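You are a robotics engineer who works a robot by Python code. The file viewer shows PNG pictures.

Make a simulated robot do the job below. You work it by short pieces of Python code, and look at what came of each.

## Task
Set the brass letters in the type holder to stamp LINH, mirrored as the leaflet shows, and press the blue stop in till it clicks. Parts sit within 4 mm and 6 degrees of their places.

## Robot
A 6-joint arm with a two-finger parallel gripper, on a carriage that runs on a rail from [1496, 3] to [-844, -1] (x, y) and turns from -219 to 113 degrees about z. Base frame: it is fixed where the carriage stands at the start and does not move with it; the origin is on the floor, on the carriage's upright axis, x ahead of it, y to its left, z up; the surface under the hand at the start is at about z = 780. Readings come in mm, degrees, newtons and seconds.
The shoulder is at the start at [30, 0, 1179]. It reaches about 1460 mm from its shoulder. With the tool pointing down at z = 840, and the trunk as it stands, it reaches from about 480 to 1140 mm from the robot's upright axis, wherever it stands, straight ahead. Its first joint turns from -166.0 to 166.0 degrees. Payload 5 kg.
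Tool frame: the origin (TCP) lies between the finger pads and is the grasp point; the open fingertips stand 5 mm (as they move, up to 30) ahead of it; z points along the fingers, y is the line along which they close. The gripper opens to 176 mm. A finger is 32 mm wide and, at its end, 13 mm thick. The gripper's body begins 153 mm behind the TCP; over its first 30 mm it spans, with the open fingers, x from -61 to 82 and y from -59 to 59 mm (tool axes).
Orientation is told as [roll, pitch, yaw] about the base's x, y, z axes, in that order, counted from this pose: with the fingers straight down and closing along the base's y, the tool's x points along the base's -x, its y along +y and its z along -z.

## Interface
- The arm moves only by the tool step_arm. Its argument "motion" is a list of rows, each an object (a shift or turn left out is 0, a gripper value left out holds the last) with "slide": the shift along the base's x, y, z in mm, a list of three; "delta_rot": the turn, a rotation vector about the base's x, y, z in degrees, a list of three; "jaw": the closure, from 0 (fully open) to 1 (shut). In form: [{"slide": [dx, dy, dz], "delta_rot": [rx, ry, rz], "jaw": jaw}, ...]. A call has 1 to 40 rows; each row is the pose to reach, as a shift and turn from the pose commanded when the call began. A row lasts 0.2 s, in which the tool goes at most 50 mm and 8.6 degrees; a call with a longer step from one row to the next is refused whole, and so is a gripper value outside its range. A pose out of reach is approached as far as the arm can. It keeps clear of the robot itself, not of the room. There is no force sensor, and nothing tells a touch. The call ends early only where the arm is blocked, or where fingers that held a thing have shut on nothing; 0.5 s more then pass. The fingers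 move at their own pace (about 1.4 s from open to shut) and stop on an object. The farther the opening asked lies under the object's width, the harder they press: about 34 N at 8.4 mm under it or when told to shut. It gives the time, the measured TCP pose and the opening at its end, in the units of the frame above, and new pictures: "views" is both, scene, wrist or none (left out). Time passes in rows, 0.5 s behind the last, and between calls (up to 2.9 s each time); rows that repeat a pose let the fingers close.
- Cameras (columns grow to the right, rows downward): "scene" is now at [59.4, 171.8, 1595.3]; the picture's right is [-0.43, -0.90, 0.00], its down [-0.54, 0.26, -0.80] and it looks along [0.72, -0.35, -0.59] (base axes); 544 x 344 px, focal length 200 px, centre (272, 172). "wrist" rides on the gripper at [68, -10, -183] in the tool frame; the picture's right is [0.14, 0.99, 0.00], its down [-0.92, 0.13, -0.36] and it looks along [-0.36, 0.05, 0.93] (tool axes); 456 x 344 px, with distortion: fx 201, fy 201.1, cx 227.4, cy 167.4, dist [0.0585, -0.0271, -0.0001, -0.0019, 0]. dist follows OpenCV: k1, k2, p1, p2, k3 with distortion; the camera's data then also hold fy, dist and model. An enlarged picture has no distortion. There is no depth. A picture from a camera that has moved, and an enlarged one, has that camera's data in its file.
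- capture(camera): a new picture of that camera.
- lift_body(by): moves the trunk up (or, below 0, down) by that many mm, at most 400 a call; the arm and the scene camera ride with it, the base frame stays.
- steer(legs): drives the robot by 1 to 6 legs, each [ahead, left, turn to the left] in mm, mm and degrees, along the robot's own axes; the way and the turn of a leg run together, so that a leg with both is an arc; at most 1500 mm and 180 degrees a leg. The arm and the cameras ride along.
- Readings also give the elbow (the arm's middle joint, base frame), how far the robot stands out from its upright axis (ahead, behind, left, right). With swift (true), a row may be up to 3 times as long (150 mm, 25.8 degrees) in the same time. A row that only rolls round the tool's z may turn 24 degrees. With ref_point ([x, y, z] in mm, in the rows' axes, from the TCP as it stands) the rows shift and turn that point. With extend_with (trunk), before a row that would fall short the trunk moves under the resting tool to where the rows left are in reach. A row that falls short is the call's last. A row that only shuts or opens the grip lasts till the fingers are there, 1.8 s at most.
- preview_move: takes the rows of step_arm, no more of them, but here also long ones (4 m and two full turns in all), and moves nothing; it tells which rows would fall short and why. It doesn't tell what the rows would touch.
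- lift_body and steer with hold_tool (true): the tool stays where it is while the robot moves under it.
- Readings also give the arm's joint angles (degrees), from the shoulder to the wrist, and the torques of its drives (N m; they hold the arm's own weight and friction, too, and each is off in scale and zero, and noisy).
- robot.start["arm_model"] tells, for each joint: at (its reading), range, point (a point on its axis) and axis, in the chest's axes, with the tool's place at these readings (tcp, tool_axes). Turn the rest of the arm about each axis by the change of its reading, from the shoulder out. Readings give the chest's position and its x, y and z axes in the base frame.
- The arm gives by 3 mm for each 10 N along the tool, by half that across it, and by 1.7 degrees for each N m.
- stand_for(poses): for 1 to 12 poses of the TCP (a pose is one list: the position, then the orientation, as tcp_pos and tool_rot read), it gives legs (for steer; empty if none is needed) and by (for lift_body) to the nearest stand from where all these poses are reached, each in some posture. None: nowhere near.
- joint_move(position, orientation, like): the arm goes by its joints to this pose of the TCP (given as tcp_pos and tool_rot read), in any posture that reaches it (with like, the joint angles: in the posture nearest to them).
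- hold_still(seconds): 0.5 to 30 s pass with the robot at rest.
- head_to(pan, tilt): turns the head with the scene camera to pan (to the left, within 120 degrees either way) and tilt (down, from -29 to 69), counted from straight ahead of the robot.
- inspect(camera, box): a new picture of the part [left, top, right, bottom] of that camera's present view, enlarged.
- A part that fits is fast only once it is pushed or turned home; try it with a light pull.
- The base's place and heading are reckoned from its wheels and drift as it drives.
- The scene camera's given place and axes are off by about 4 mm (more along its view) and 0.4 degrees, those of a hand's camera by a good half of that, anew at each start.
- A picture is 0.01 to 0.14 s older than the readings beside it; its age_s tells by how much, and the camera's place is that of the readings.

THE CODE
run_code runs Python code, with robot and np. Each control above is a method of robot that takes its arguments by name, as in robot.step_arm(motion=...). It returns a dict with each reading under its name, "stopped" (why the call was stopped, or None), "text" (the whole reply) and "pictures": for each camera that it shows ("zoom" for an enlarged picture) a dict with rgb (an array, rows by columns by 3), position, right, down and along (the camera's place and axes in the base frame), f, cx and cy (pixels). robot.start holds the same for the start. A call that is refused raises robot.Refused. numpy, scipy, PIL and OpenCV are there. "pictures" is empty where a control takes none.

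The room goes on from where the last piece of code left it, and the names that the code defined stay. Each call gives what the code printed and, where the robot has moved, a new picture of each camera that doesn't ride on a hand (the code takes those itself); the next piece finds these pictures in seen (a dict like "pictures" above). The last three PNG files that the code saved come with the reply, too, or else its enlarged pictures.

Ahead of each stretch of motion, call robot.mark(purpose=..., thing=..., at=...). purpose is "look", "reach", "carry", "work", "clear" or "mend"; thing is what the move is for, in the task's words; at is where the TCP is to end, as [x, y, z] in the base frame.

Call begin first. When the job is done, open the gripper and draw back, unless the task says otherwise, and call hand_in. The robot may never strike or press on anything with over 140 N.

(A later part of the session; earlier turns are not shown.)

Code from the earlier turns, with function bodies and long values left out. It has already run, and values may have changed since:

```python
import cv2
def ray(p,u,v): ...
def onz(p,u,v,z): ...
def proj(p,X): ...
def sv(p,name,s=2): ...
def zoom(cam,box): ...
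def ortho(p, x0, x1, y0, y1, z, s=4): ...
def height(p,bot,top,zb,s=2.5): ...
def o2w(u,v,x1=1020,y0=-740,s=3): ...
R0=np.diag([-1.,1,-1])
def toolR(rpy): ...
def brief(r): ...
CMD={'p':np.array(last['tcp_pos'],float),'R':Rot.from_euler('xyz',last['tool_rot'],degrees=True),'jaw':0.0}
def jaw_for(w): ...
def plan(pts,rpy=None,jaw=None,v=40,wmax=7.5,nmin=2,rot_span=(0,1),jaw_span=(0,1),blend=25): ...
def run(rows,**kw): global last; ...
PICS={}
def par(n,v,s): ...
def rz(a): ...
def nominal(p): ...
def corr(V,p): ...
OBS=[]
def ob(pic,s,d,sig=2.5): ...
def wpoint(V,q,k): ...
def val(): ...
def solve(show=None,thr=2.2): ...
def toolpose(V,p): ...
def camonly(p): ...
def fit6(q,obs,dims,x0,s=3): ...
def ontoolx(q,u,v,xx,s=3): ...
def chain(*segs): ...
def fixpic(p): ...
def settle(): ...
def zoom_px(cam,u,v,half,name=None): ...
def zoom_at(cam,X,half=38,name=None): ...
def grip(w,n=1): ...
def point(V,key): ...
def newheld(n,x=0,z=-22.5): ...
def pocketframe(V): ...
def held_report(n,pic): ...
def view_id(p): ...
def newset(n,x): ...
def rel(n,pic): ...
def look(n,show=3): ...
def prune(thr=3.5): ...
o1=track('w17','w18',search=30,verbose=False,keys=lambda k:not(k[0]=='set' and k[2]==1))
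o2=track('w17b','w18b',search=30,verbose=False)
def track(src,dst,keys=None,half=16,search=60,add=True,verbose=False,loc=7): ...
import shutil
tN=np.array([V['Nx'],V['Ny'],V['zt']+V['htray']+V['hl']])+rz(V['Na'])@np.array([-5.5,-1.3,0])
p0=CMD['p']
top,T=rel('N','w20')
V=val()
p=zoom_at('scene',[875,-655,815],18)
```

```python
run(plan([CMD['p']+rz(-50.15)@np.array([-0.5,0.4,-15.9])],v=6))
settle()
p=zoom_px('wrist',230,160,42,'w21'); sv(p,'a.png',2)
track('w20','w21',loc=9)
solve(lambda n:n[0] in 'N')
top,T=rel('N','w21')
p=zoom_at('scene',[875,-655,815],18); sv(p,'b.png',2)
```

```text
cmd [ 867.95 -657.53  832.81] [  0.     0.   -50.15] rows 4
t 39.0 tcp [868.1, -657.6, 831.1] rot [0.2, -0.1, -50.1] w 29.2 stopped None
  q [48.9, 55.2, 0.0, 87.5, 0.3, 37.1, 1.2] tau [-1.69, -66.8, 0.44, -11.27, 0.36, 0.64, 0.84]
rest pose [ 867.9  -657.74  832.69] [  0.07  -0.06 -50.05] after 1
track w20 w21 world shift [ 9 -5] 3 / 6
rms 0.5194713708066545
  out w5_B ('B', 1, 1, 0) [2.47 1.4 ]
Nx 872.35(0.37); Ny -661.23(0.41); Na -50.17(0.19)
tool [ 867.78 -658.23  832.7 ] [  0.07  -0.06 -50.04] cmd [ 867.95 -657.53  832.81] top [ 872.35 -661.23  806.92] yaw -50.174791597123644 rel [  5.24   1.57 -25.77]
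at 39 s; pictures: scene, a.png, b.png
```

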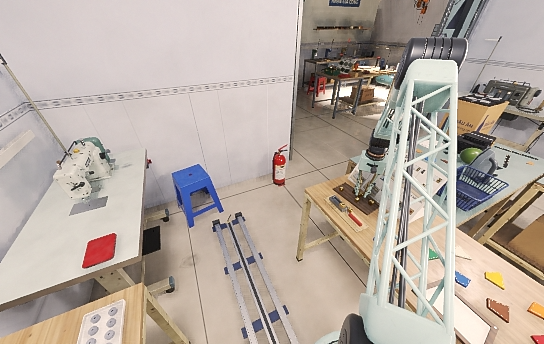

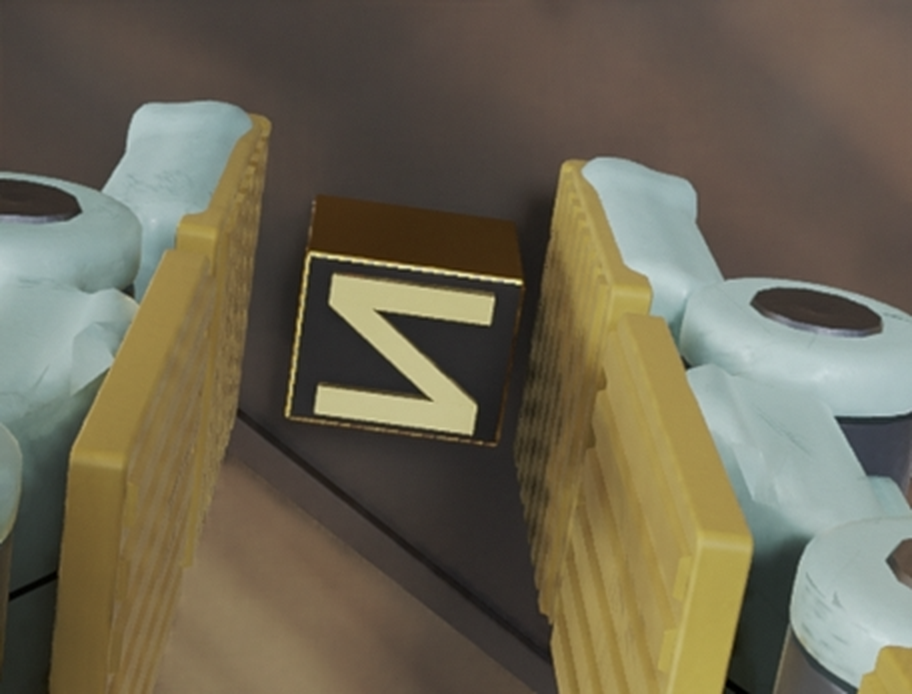

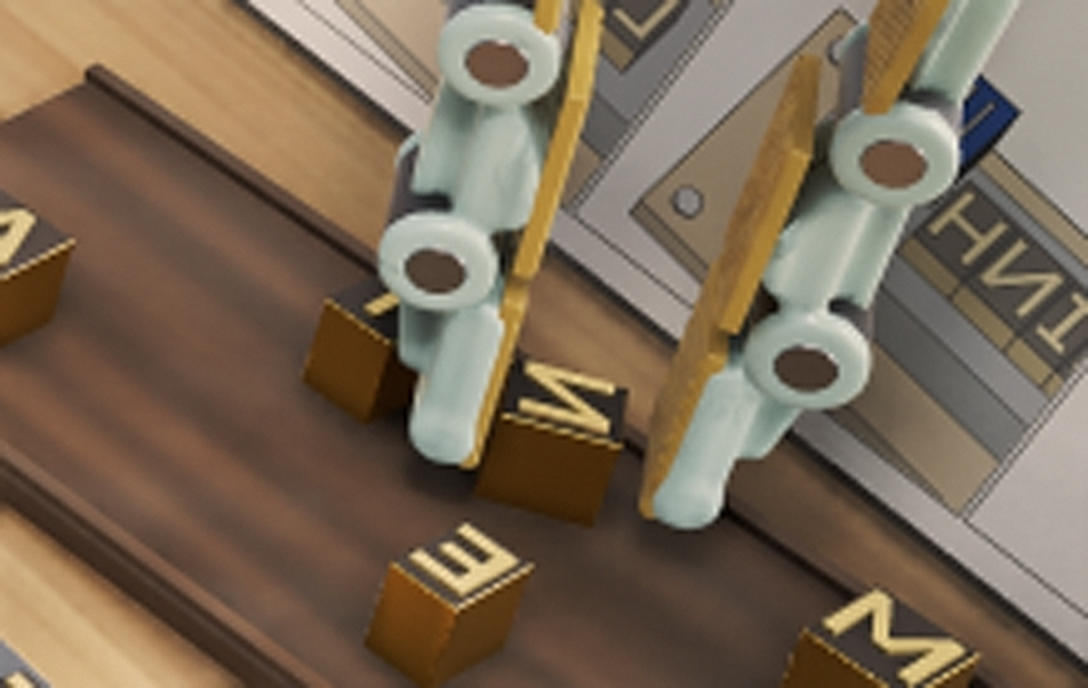

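```python
d=[float(x) for x in rz(-50.15)@np.array([0,1.0,-0.6])]
run([{'slide':d,'jaw':jaw_for(24)},{'slide':d,'jaw':jaw_for(16)}])
settle()
p=zoom_px('wrist',222,156,38,'w22'); sv(p,'a.png',3)
p=zoom_at('scene',[875,-655,815],18); sv(p,'b.png',2)
```

```text
cmd [ 868.72 -656.89  832.21] [  0.     0.   -50.15] rows 2
t 39.8 tcp [868.1, -658.0, 833.1] rot [0.1, 0.0, -50.1] w 21.8 stopped None
  q [48.8, 55.3, 0.0, 87.5, 0.1, 37.2, 1.5] tau [-4.29, -67.37, 0.64, -10.25, 0.55, -0.36, 0.86]
rest pose [ 867.77 -657.27  831.43] [ -0.02   0.06 -49.97] after 1
at 40 s; pictures: scene, a.png, b.png
```

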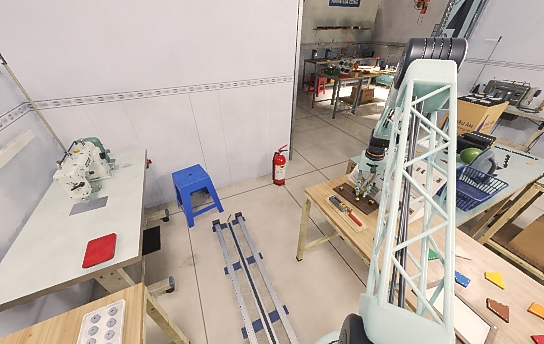

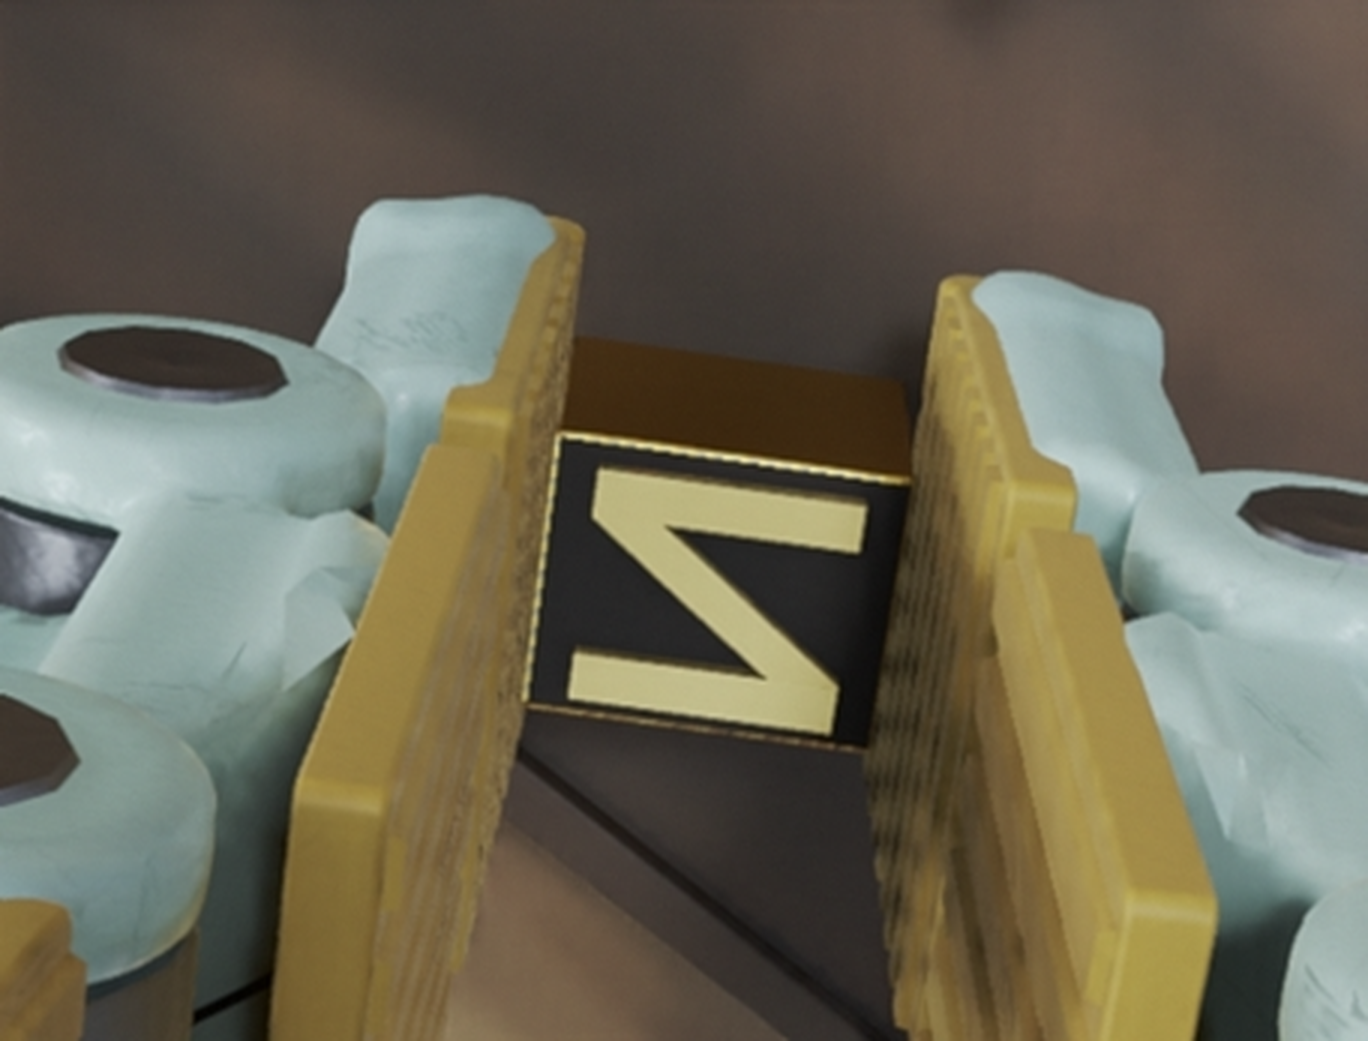

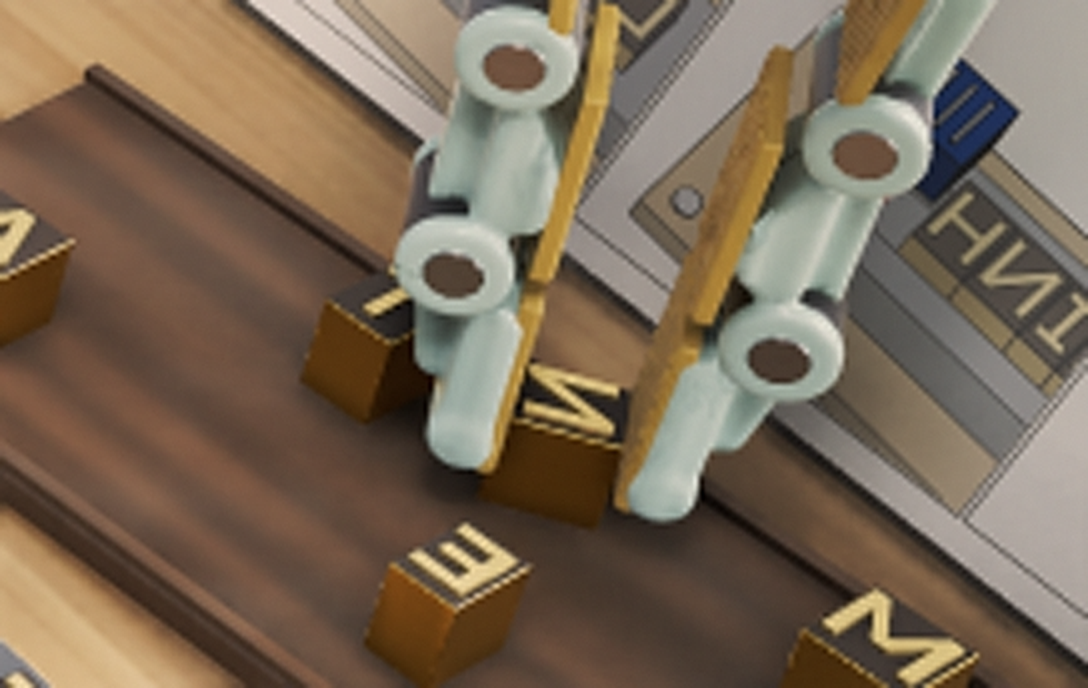

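```python
newheld('N',5.2,-25.4)
ob('w22',3,{('held','N',-1,-1,0):(572,337),('held','N',-1,1,0):(903,382),('held','N',-1,-1,1):(555,431),('held','N',-1,1,1):(914,479),('held','N',1,-1,1):(521,704),('held','N',1,1,1):(870,752)})
V=val()
tgt=np.array([V['Px']+26.2+4.2+9-5.2,V['Py']+0.25,856.2])
robot.mark(purpose='carry',thing='brass letter N',at=[859,-498.7,842])
p0=CMD['p']
run(chain(dict(pts=[p0+[0,0,55],tgt+[0,0,36],tgt+[0,0,12]],rpy=[0,0,0.1],v=30,rot_span=(0.17,0.88),blend=25),dict(pts=[tgt],v=7)))
def look(n,show=3,v=140):
    settle()
    p=zoom_px('wrist',222,v,44,n); sv(p,'a.png',show)
    p=zoom_px('wrist',214,192,38,n+'b')
look('w23')
track('w16b','w23b'); track('w22','w23',loc=9); track('w17','w23',keys=lambda k:k[0]!='held')
solve(lambda n:n[:2] in ('gN','sI','sL'))
held_report('N','w23')
```

```text
cmd [ 862.73 -498.44  856.2 ] [0.  0.  0.1] rows 15
t 43.3 tcp [863.5, -500.5, 857.1] rot [0.1, 0.1, -0.1] w 21.8 stopped None
  q [41.2, 47.4, 0.0, 105.0, 0.3, 27.8, -41.1] tau [-2.31, -61.29, 1.43, -8.86, 0.32, 0.76, 0.67]
rest pose [ 864.5  -499.67  855.44] [ 0.11  0.07 -0.1 ] after 1
track w16b w23b world shift [-1  5] 7 / 7
track w22 w23 held shift [ -1 -20] 0 / 6
track w17 w23 world shift [-2 10] 6 / 7
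rms 0.5166711408538238
  out w5_B ('B', 1, 1, 0) [2.47 1.41]
sLx 7.24(0.07); sLy 0.13(0.05); sLz 0.00(0.05); sLa -0.12(0.18); sIx 20.28(0.13); sIy 0.08(0.10); sIz -0.00(0.05); sIa -0.28(0.40); gNx 5.01(0.31); gNy -0.06(0.11); gNz -25.38(0.77); gNrx 0.09(0.34); gNry 0.12(0.36); gNrz 0.04(0.28)
tool [ 863.86 -499.68  855.89] [ 0.1   0.07 -0.07] cmd [ 862.73 -498.44  856.2 ] pocket top [ 828.59 -498.68  806.07] half width 11.296845864436419
-1 -1 bottom [ 31.18 -11.91   3.11] top [ 31.26 -11.98  24.43]
-1 1 bottom [31.22  9.93  3.18] top [31.29  9.85 24.5 ]
1 -1 bottom [ 49.12 -11.94   3.05] top [ 49.19 -12.01  24.37]
1 1 bottom [49.16  9.89  3.12] top [49.23  9.82 24.44]
at 43 s; pictures: scene, a.png
```

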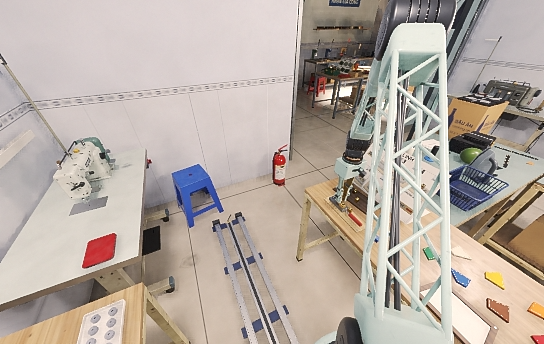

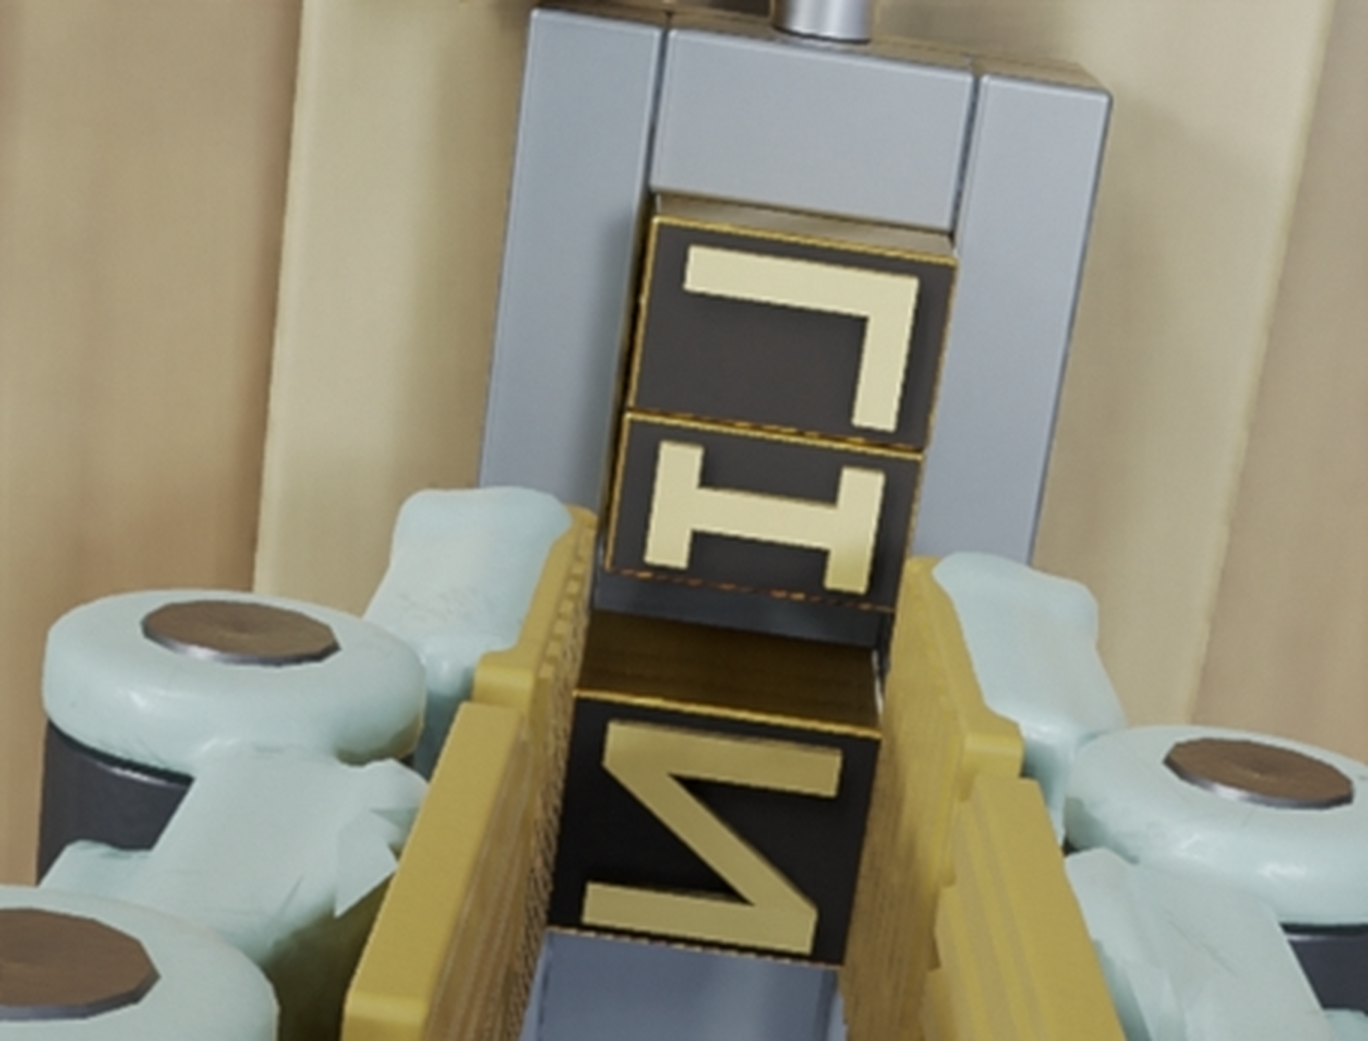

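```python
ob('w23',3,{('held','N',-1,-1,0):(590,609),('held','N',-1,1,0):(873,648),('held','N',-1,-1,1):(574,689),('held','N',-1,1,1):(882,731),('held','N',1,-1,1):(545,927),('held','N',1,1,1):(844,967),
 ('set','I',-1,-1,1):(625,411),('set','I',-1,1,1):(925,453),('set','I',1,-1,1):(605,570),('set','I',1,1,1):(898,612)})
solve(lambda n:n[:2] in ('gN','sI','sL')); held_report('N','w23')
run(plan([CMD['p']+[-3.6,0.65,-1.5]],v=3))
def nxt(prev,n,held,show=2,keys=None,v=140):
    look(n,show,v); track(prev,n,keys=keys); track(prev+'b',n+'b')
    solve(lambda x:x[:2]=='g'+held[0]); held_report(held,n)
nxt('w23','w24','N',keys=lambda k:not(k[0]=='held' and k[-1]==0) and k[:3]!=('set','I',1))
```

```text
rms 0.5145453182524621
  out w5_B ('B', 1, 1, 0) [2.47 1.41]
sLx 7.24(0.07); sLy 0.13(0.05); sLz 0.00(0.05); sLa -0.12(0.18); sIx 20.30(0.10); sIy 0.04(0.07); sIz -0.00(0.05); sIa -0.27(0.29); gNx 5.10(0.29); gNy -0.03(0.10); gNz -25.72(0.71); gNrx 0.18(0.28); gNry 0.10(0.30); gNrz 0.06(0.23)
tool [ 863.85 -499.67  855.9 ] [ 0.09  0.07 -0.07] cmd [ 862.73 -498.44  856.2 ] pocket top [ 828.57 -498.69  806.17] half width 11.296530894020036
-1 -1 bottom [ 31.31 -11.82   2.65] top [ 31.37 -11.92  23.97]
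-1 1 bottom [31.34 10.01  2.76] top [31.41  9.9  24.07]
1 -1 bottom [ 49.24 -11.84   2.6 ] top [ 49.31 -11.95  23.91]
1 1 bottom [49.27  9.98  2.7 ] top [49.34  9.88 24.02]
cmd [ 859.13 -497.79  854.7 ] [0.  0.  0.1] rows 2
t 44.1 tcp [858.8, -498.4, 855.7] rot [0.1, 0.0, -0.1] w 21.8 stopped None
  q [41.3, 47.4, 0.0, 105.6, 0.3, 27.2, -41.2] tau [-4.12, -62.44, 0.79, -9.23, 0.41, 0.8, 0.83]
rest pose [ 860.37 -496.99  855.02] [ 0.13 -0.08 -0.09] after 1
track w23 w24 held shift [0 0] 3 / 4
track w23 w24 world shift [22 11] 8 / 8
track w23b w24b world shift [21 15] 7 / 7
rms 0.5134729573859895
  out w5_B ('B', 1, 1, 0) [2.49 1.41]
gNx 5.16(0.29); gNy -0.01(0.09); gNz -25.90(0.69); gNrx 0.16(0.27); gNry 0.10(0.28); gNrz 0.08(0.21)
tool [ 859.94 -498.47  854.33] [ 0.11 -0.05 -0.08] cmd [ 859.13 -497.79  854.7 ] pocket top [ 828.6  -498.58  806.24] half width 11.300903567735723
-1 -1 bottom [ 27.51 -10.72   0.84] top [ 27.53 -10.82  22.16]
-1 1 bottom [27.54 11.11  0.94] top [27.56 11.01 22.26]
1 -1 bottom [ 45.46 -10.74   0.82] top [ 45.48 -10.84  22.14]
1 1 bottom [45.49 11.09  0.92] top [45.51 10.99 22.24]
at 44 s; pictures: scene, a.png
```

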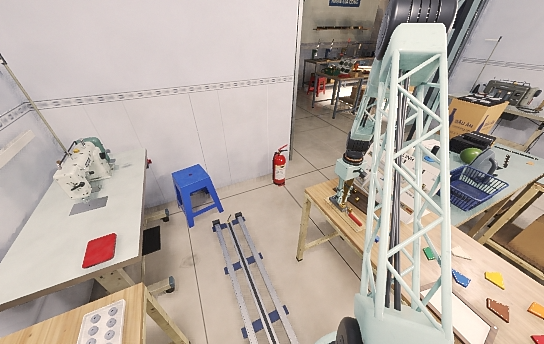

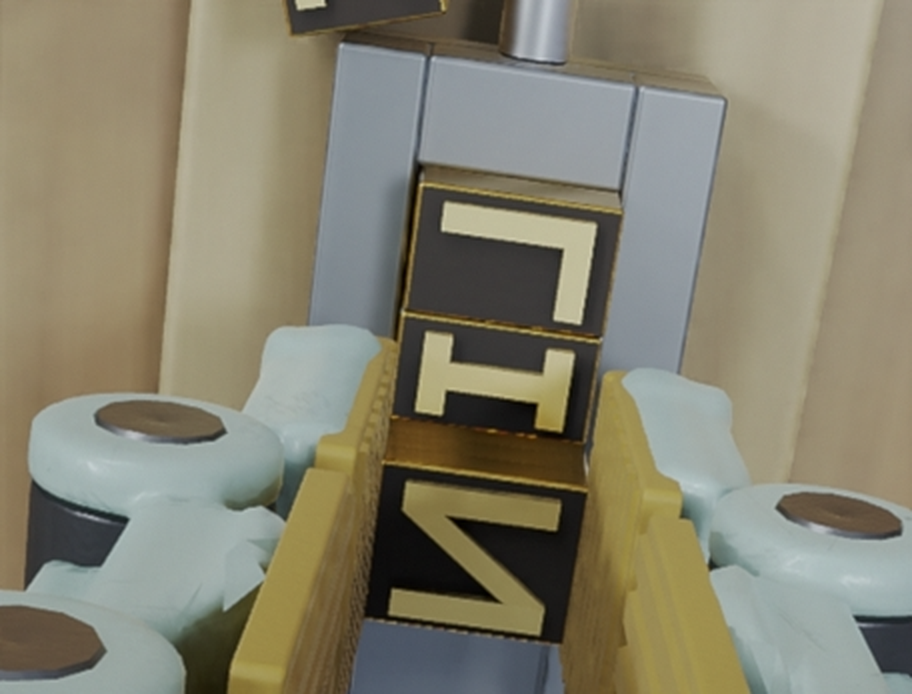

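```python
run(plan([CMD['p']+[-0.8,-0.15,-7]],v=3))
nxt('w24','w25','N')
```

```text
cmd [ 858.33 -497.94  847.7 ] [0.  0.  0.1] rows 4
t 45.1 tcp [858.2, -499.8, 847.4] rot [0.2, -0.1, -0.1] w 21.8 stopped None
  q [41.4, 47.9, 0.0, 105.7, 0.5, 26.4, -41.5] tau [-1.13, -60.1, -0.73, -5.82, 0.32, 1.48, 0.75]
rest pose [ 860.26 -499.37  847.12] [ 0.11 -0.17 -0.1 ] after 1
track w24 w25 held shift [0 0] 3 / 3
track w24 w25 world shift [-8 12] 8 / 8
track w24b w25b world shift [-9 11] 7 / 7
rms 0.515112586002803
  out w5_B ('B', 1, 1, 0) [2.49 1.42]
gNx 5.18(0.28); gNy 0.01(0.09); gNz -25.98(0.68); gNrx 0.13(0.26); gNry 0.10(0.28); gNrz 0.07(0.19)
tool [ 859.49 -498.96  847.  ] [ 0.11 -0.14 -0.05] cmd [ 858.33 -497.94  847.7 ] pocket top [ 828.65 -498.6   806.29] half width 11.3004823090905
-1 -1 bottom [ 27.12 -11.17  -6.63] top [ 27.11 -11.25  14.7 ]
-1 1 bottom [27.14 10.67 -6.53] top [27.12 10.58 14.79]
1 -1 bottom [ 45.06 -11.18  -6.61] top [ 45.05 -11.27  14.71]
1 1 bottom [45.08 10.65 -6.52] top [45.07 10.56 14.8 ]
at 45 s; pictures: scene, a.png
```

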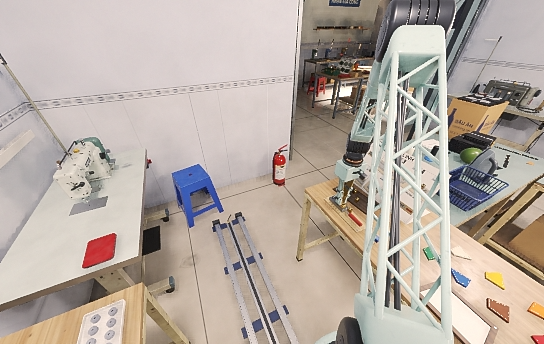

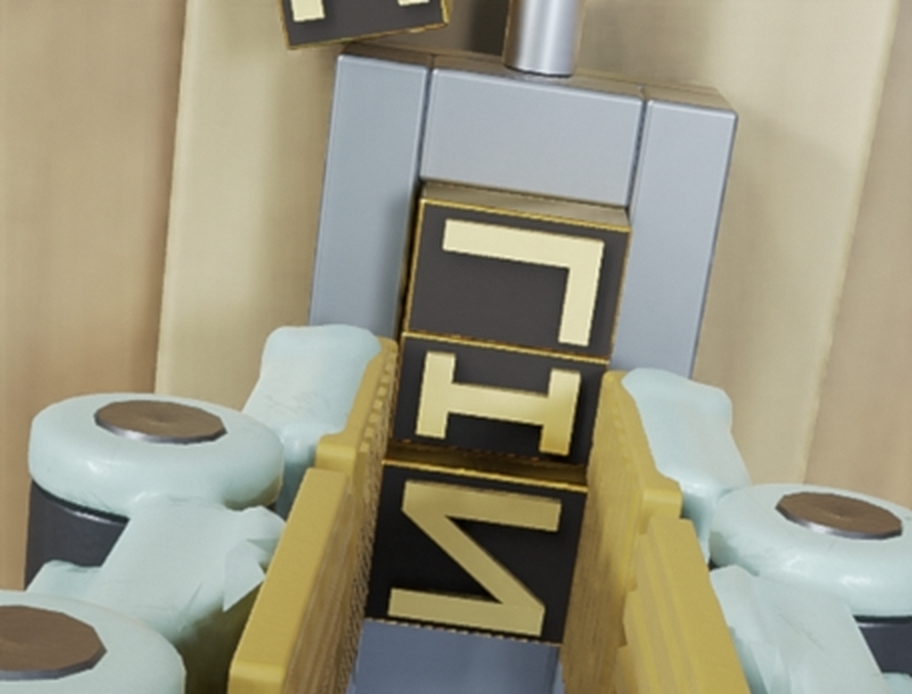

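```python
run([{'slide':[-0.6,0.35,-0.3]},{'slide':[-0.6,0.35,-1.3]},{'slide':[-0.6,0.35,-3.0]},{'slide':[-0.6,0.35,-4.2]}])
nxt('w25','w26','N')
```

```text
cmd [ 857.73 -497.59  843.5 ] [0.  0.  0.1] rows 4
t 46.3 tcp [858.3, -497.9, 845.6] rot [0.1, -0.1, -0.1] w 21.8 stopped None
  q [41.4, 48.1, 0.0, 105.8, 0.2, 26.2, -41.2] tau [1.35, -58.15, 0.19, -5.85, 0.22, 1.81, 0.81]
rest pose [ 859.76 -497.14  844.66] [-0.02 -0.14 -0.06] after 1
track w25 w26 held shift [0 0] 3 / 3
track w25 w26 world shift [18  7] 6 / 8
track w25b w26b world shift [17  9] 7 / 7
rms 0.5172517539963642
  out w5_B ('B', 1, 1, 0) [2.49 1.43]
gNx 5.21(0.28); gNy 0.02(0.09); gNz -26.05(0.67); gNrx 0.12(0.26); gNry 0.10(0.27); gNrz 0.08(0.18)
tool [ 859.47 -498.31  844.35] [-0.03 -0.12 -0.04] cmd [ 857.73 -497.59  843.5 ] pocket top [ 828.66 -498.53  806.31] half width 11.30462945534431
-1 -1 bottom [ 27.1  -10.71  -9.35] top [ 27.09 -10.74  11.98]
-1 1 bottom [27.11 11.13 -9.32] top [27.1  11.1  12.01]
1 -1 bottom [ 45.05 -10.71  -9.35] top [ 45.04 -10.75  11.98]
1 1 bottom [45.06 11.12 -9.31] top [45.05 11.09 12.02]
at 46 s; pictures: scene, a.png
```

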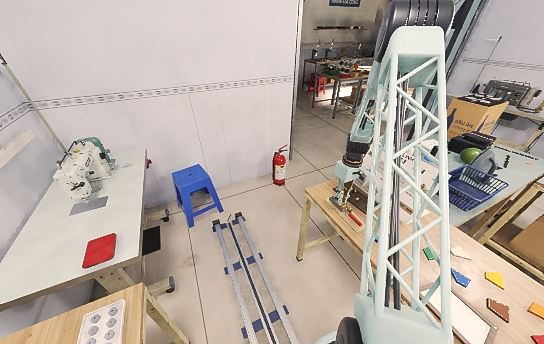

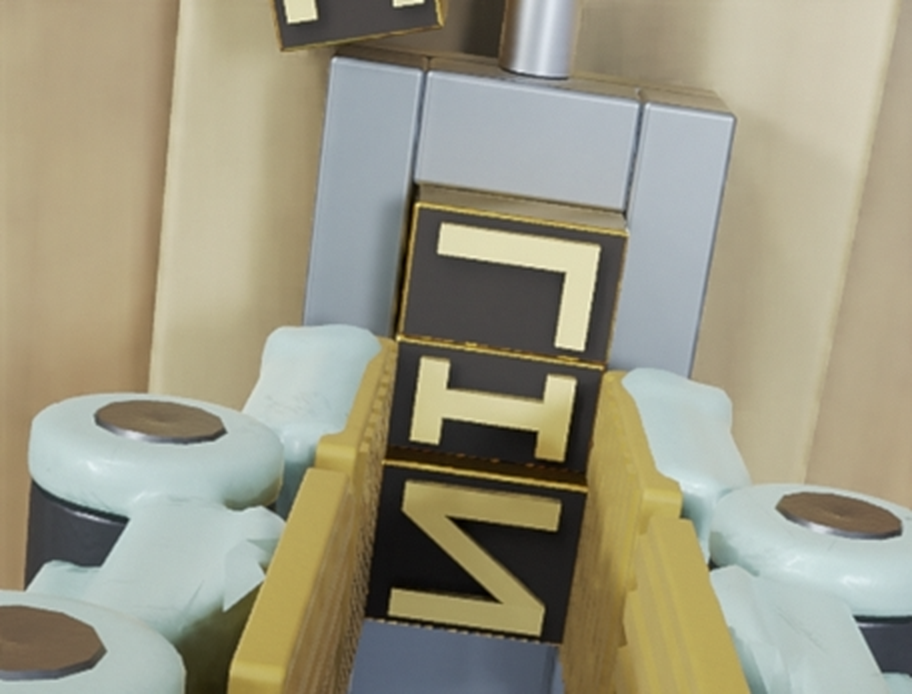

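```python
robot.mark(purpose='clear',thing='brass letter N',at=list(CMD['p']+[0,0,25]))
grip(30)
look('w27',3)
track('w26','w27',keys=lambda k:k[0]!='held'); track('w26b','w27b')
p=zoom_px('wrist',222,96,38,'w27H'); sv(p,'b.png',3)
track('w8H','w27H',loc=9,half=13)
solve(lambda n:n[0] in 'HhPpwe' or n=='zt')
V=val(); print('H top over holder',V['hl']-V['hh'])
```

```text
cmd [ 857.73 -497.59  843.5 ] [0.  0.  0.1] rows 1
t 47.1 tcp [856.6, -498.4, 842.3] rot [0.2, -0.1, -0.1] w 29.0 stopped None
  q [41.5, 48.2, 0.0, 105.8, 0.4, 26.0, -41.5] tau [-2.58, -60.88, 1.22, -6.59, 0.52, 0.77, 1.05]
rest pose [ 858.25 -498.24  841.68] [ 0.14 -0.04 -0.08] after 1
track w26 w27 world shift [6 3] 6 / 6
track w26b w27b world shift [5 2] 7 / 7
track w8H w27H world shift [7 5] 3 / 5
rms 0.5198436839775304
  out w5_B ('B', 1, 1, 0) [2.5  1.43]
zt 779.08(0.70); hb 7.79(0.54); hl 21.33(0.11); hB 20.20(0.25); wB 23.18(0.14); e176 4.27(0.48); e50 29.48(0.56); pad 0.10(0.13); hh 19.47(0.20); pw 22.61(0.06); pl 87.14(0.18); ww 9.89(0.04); we 11.48(0.04); pd 10.88(0.10); htray 6.84(0.69); wL 13.84(0.06); wI 11.77(0.06); Hx 804.50(0.26); Hy -519.83(0.18); Ha 106.63(0.23); wH 16.85(0.11); wN 17.95(0.08); Px 828.66(0.27); Py -498.51(0.18); Pa 0.07(0.06); wT 15.75(0.15); wE 14.83(0.12)
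H top over holder 1.8614183846104737
at 47 s; pictures: scene, a.png, b.png
```

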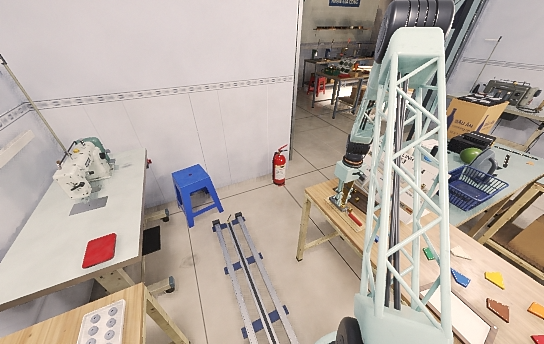

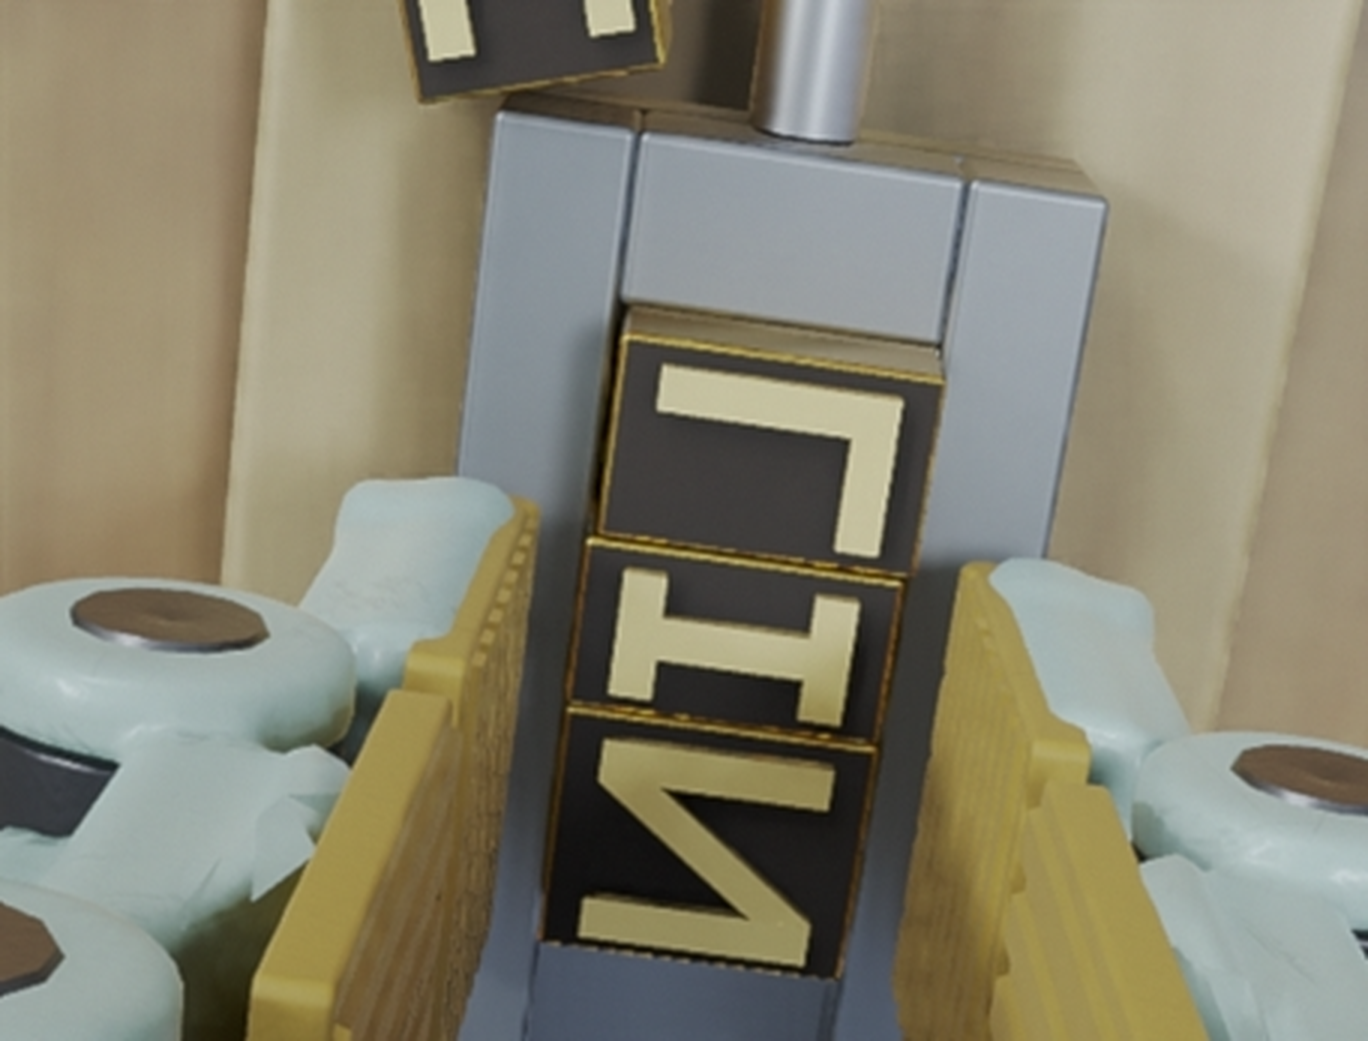

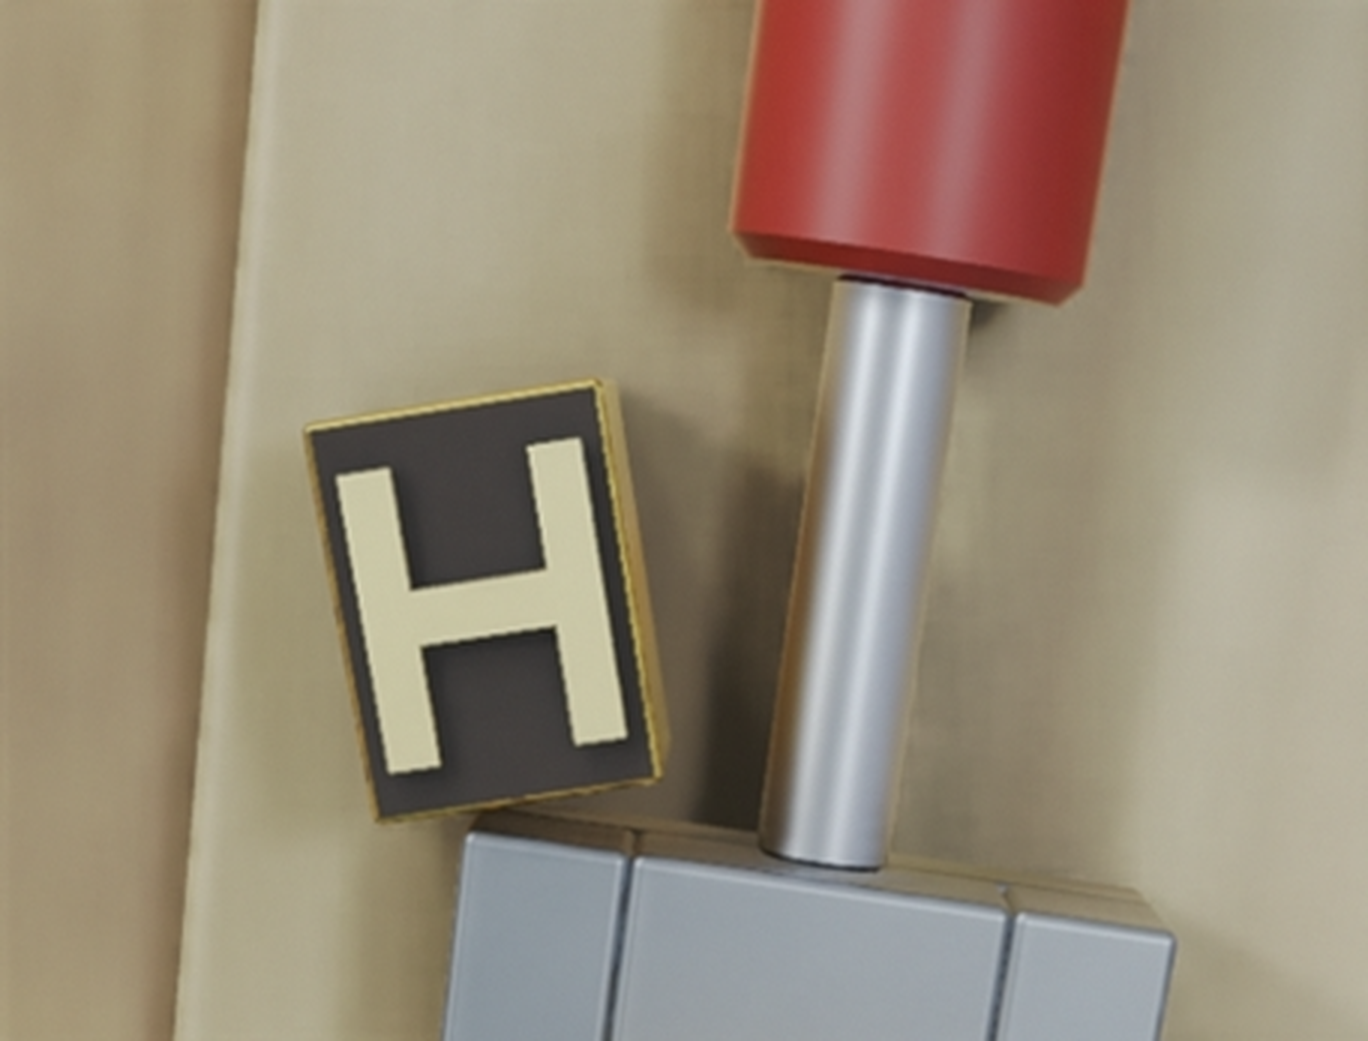

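```python
newset('N',35.9); newset('I2',20.4)
ob('w27',3,{('set','N',-1,-1,1):(567,706),('set','N',-1,1,1):(879,747),('set','N',1,-1,1):(538,942),('set','N',1,1,1):(839,982),('set','I2',-1,-1,1):(587,537),('set','I2',-1,1,1):(906,579),('set','I2',1,-1,1):(565,701),('set','I2',1,1,1):(879,743)})
ob('w27H',3,{('H',-1,1,1):(302,426),('H',1,1,1):(601,377),('H',1,-1,1):(662,780),('H',-1,-1,1):(375,824)})
solve(lambda n:n[0] in 'Hs' and n[1] not in '12')
V=val(); aH=V['Ha']-180
topH=np.array([V['Hx'],V['Hy'],V['zt']+V['hb']+V['hl']])
tH=topH+rz(aH)@np.array([8.5,-0.7,0])
robot.mark(purpose='reach',thing='brass letter H',at=[tH[0],tH[1],836])
p0=CMD['p']
run(plan([[p0[0],p0[1],872],[tH[0],tH[1],872],[tH[0]-0.4,tH[1]+0.4,852]],rpy=[0,0,aH],jaw=jaw_for(26),v=25,wmax=8.3,rot_span=(0.13,0.92),jaw_span=(0.4,0.41),blend=18))
c=settle(); sv(c,'c.png',2)
p=zoom_px('wrist',232,140,44,'w28'); sv(p,'a.png',3)
p=zoom_at('scene',[815,-515,815],16); sv(p,'b.png',2)
```

```text
rms 0.5174656598228721
  out w5_B ('B', 1, 1, 0) [2.5  1.42]
Hx 804.50(0.25); Hy -519.85(0.18); Ha 106.60(0.18); sLx 7.21(0.06); sLy 0.14(0.04); sLz 0.01(0.05); sLa -0.07(0.15); sIx 20.23(0.09); sIy 0.05(0.06); sIz -0.00(0.05); sIa -0.24(0.24); sNx 35.46(0.14); sNy -0.34(0.10); sNz -0.00(0.05); sNa -0.09(0.36); sI2x 20.34(0.12); sI2y -0.39(0.10); sI2z 0.00(0.05); sI2a 0.04(0.40)
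cmd [ 805.86 -527.8   852.  ] [  0.    0.  -73.4] rows 16
t 50.6 tcp [805.9, -529.5, 850.9] rot [0.3, 0.0, -73.2] w 26.4 stopped None
  q [45.9, 46.8, 0.0, 108.3, 0.6, 24.9, 27.1] tau [-2.34, -60.09, 2.03, -7.76, 0.31, 0.72, 0.7]
rest pose [ 806.63 -529.67  850.46] [  0.16   0.06 -73.23] after 1
at 51 s; pictures: scene, c.png, a.png, b.png
```

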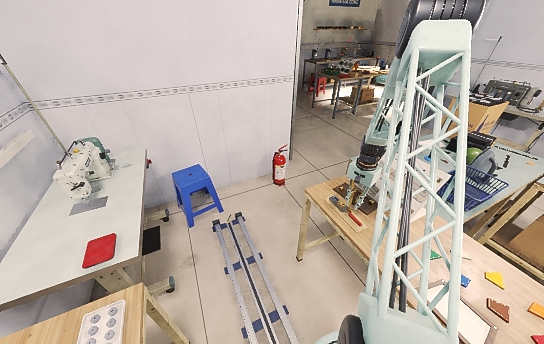

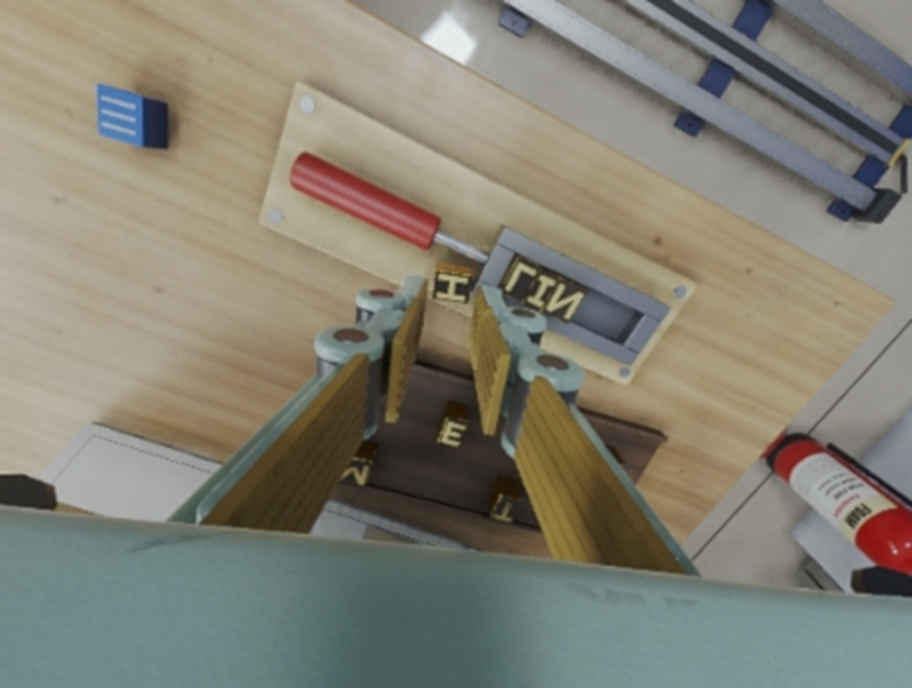

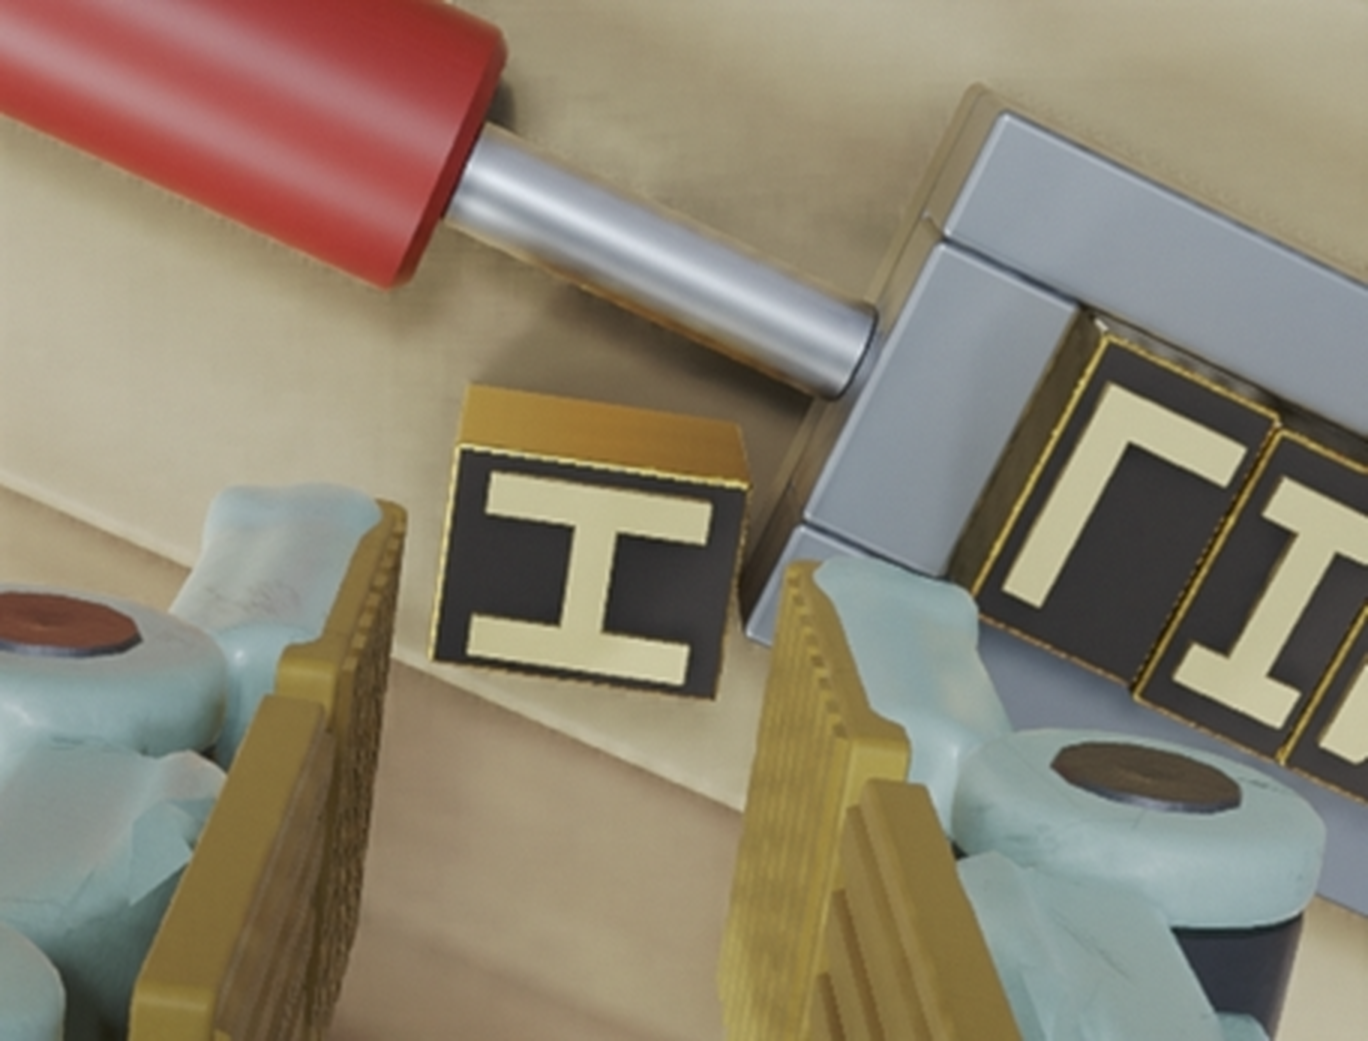

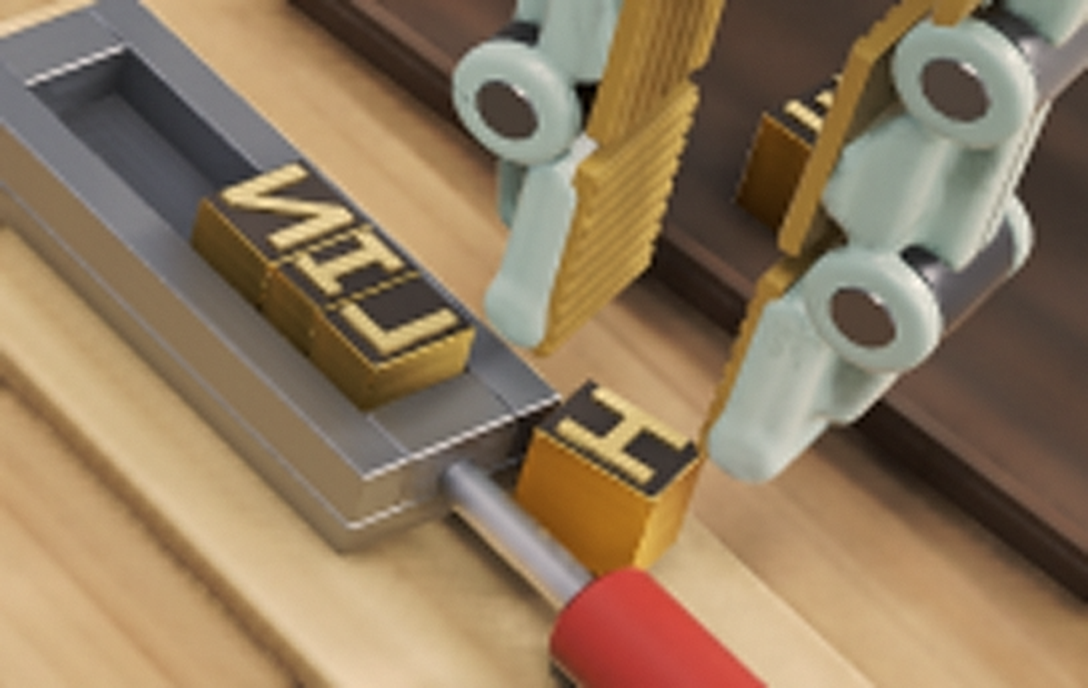

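```python
ob('w28',3,{('H',1,1,1):(456,443),('H',1,-1,1):(751,485),('H',-1,1,1):(429,658),('H',-1,-1,1):(717,701),('H',1,1,0):(470,383),('H',1,-1,0):(740,422),
 ('Po',0,1,1):(1003,107),('Po',0,1,0):(973,82),('Ps',0,1):(942,239),('Ps',0,-1):(801,521),('Po',0,-1,1):(742,634),('Pi',0,1,1):(1083,307),
 ('set','L',-1,1,1):(1106,332),('set','L',1,1,1):(1280,419)})
solve(lambda n:n[0] in 'HhPpwec' or n=='zt')
V=val(); q=corr(V,PICS['w28'])
def intool(k,pic):
    V=val(); q=corr(V,PICS[pic]); return R0@q['R'].T@(wpoint(V,q,k)-q['T'])
for k in [('H',1,1,1),('H',1,-1,1),('H',-1,1,1),('H',-1,-1,1),('Po',0,-1,1),('set','L',-1,-1,1)]: print(k,intool(k,'w28'))
print(q['T'],CMD['p'])
print('finger back',ontoolx(q,978,610,14),ontoolx(q,978,610,12),'pad',ontoolx(q,786,570,15.7))
```

```text
rms 0.5235778294089937
  out w5_B ('B', 1, 1, 0) [2.51 1.42]
cx -1.14(0.32); cy 2.22(0.27); cz -1.43(0.54); zt 779.17(0.69); hb 7.89(0.53); hl 21.31(0.11); hB 20.20(0.25); wB 23.17(0.14); e176 4.29(0.48); e50 29.58(0.55); pad 0.12(0.13); hh 19.46(0.19); pw 22.61(0.05); pl 87.11(0.18); ww 9.89(0.04); we 11.48(0.04); pd 10.88(0.10); htray 6.97(0.68); wL 13.84(0.06); wI 11.78(0.06); Hx 804.41(0.24); Hy -519.88(0.17); Ha 106.59(0.17); wH 16.81(0.08); wN 17.93(0.07); Px 828.57(0.25); Py -498.55(0.17); Pa 0.08(0.06); wT 15.75(0.15); wE 14.82(0.12)
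('H', 1, 1, 1) [-18.07 -10.7  -41.96]
('H', 1, -1, 1) [-17.99  11.14 -42.02]
('H', -1, 1, 1) [ -1.26 -10.76 -41.94]
('H', -1, -1, 1) [ -1.19  11.08 -42.  ]
('Po', 0, -1, 1) [ -6.07  12.39 -43.86]
('set', 'L', -1, -1, 1) [-12.7   26.67 -33.47]
[ 806.92 -529.22  850.34] [ 805.86 -527.8   852.  ]
finger back [14.   27.2  29.63] [12.   28.5  37.68] pad [15.7  13.05 26.5 ]
at 51 s; pictures: none, as the robot has not moved
```

```python
p0=CMD['p']; d=rz(aH)@np.array([0,-1.15,0])
run(plan([p0+d+[0,0,-1.5],p0+d+[0,0,-15.0]],v=4,blend=0.7))
settle()
p=zoom_px('wrist',232,140,44,'w29'); sv(p,'a.png',3)
track('w28','w29',loc=9)
solve(lambda n:False)
for k in [('H',1,1,1),('H',1,-1,1),('H',-1,1,1),('H',-1,-1,1),('Po',0,-1,1),('set','L',-1,-1,1)]: print(k,intool(k,'w29'))
print(corr(val(),PICS['w29'])['T'],CMD['p'])
p=zoom_at('scene',[812,-518,812],10); sv(p,'b.png',2)
```

```text
cmd [ 804.75 -528.12  837.  ] [  0.    0.  -73.4] rows 6
t 52.2 tcp [804.0, -528.9, 836.8] rot [0.3, -0.1, -73.2] w 26.4 stopped None
  q [45.9, 47.8, 0.0, 108.4, 0.7, 23.6, 26.9] tau [-2.73, -59.87, -0.01, -6.01, 0.32, 0.57, 0.8]
rest pose [ 804.79 -529.83  835.99] [  0.21   0.04 -73.15] after 1
track w28 w29 world shift [-14   4] 10 / 13
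rms 0.5312461541921614
  out w5_B ('B', 1, 1, 0) [2.52 1.41]

('H', 1, 1, 1) [-17.67  -9.3  -27.87]
('H', 1, -1, 1) [-17.57  12.53 -27.95]
('H', -1, 1, 1) [ -0.9   -9.38 -27.87]
('H', -1, -1, 1) [ -0.8   12.45 -27.95]
('Po', 0, -1, 1) [ -5.65  13.78 -29.79]
('set', 'L', -1, -1, 1) [-12.26  28.07 -19.4 ]
[ 805.38 -529.23  836.36] [ 804.75 -528.12  837.  ]
at 52 s; pictures: scene, a.png, b.png
```

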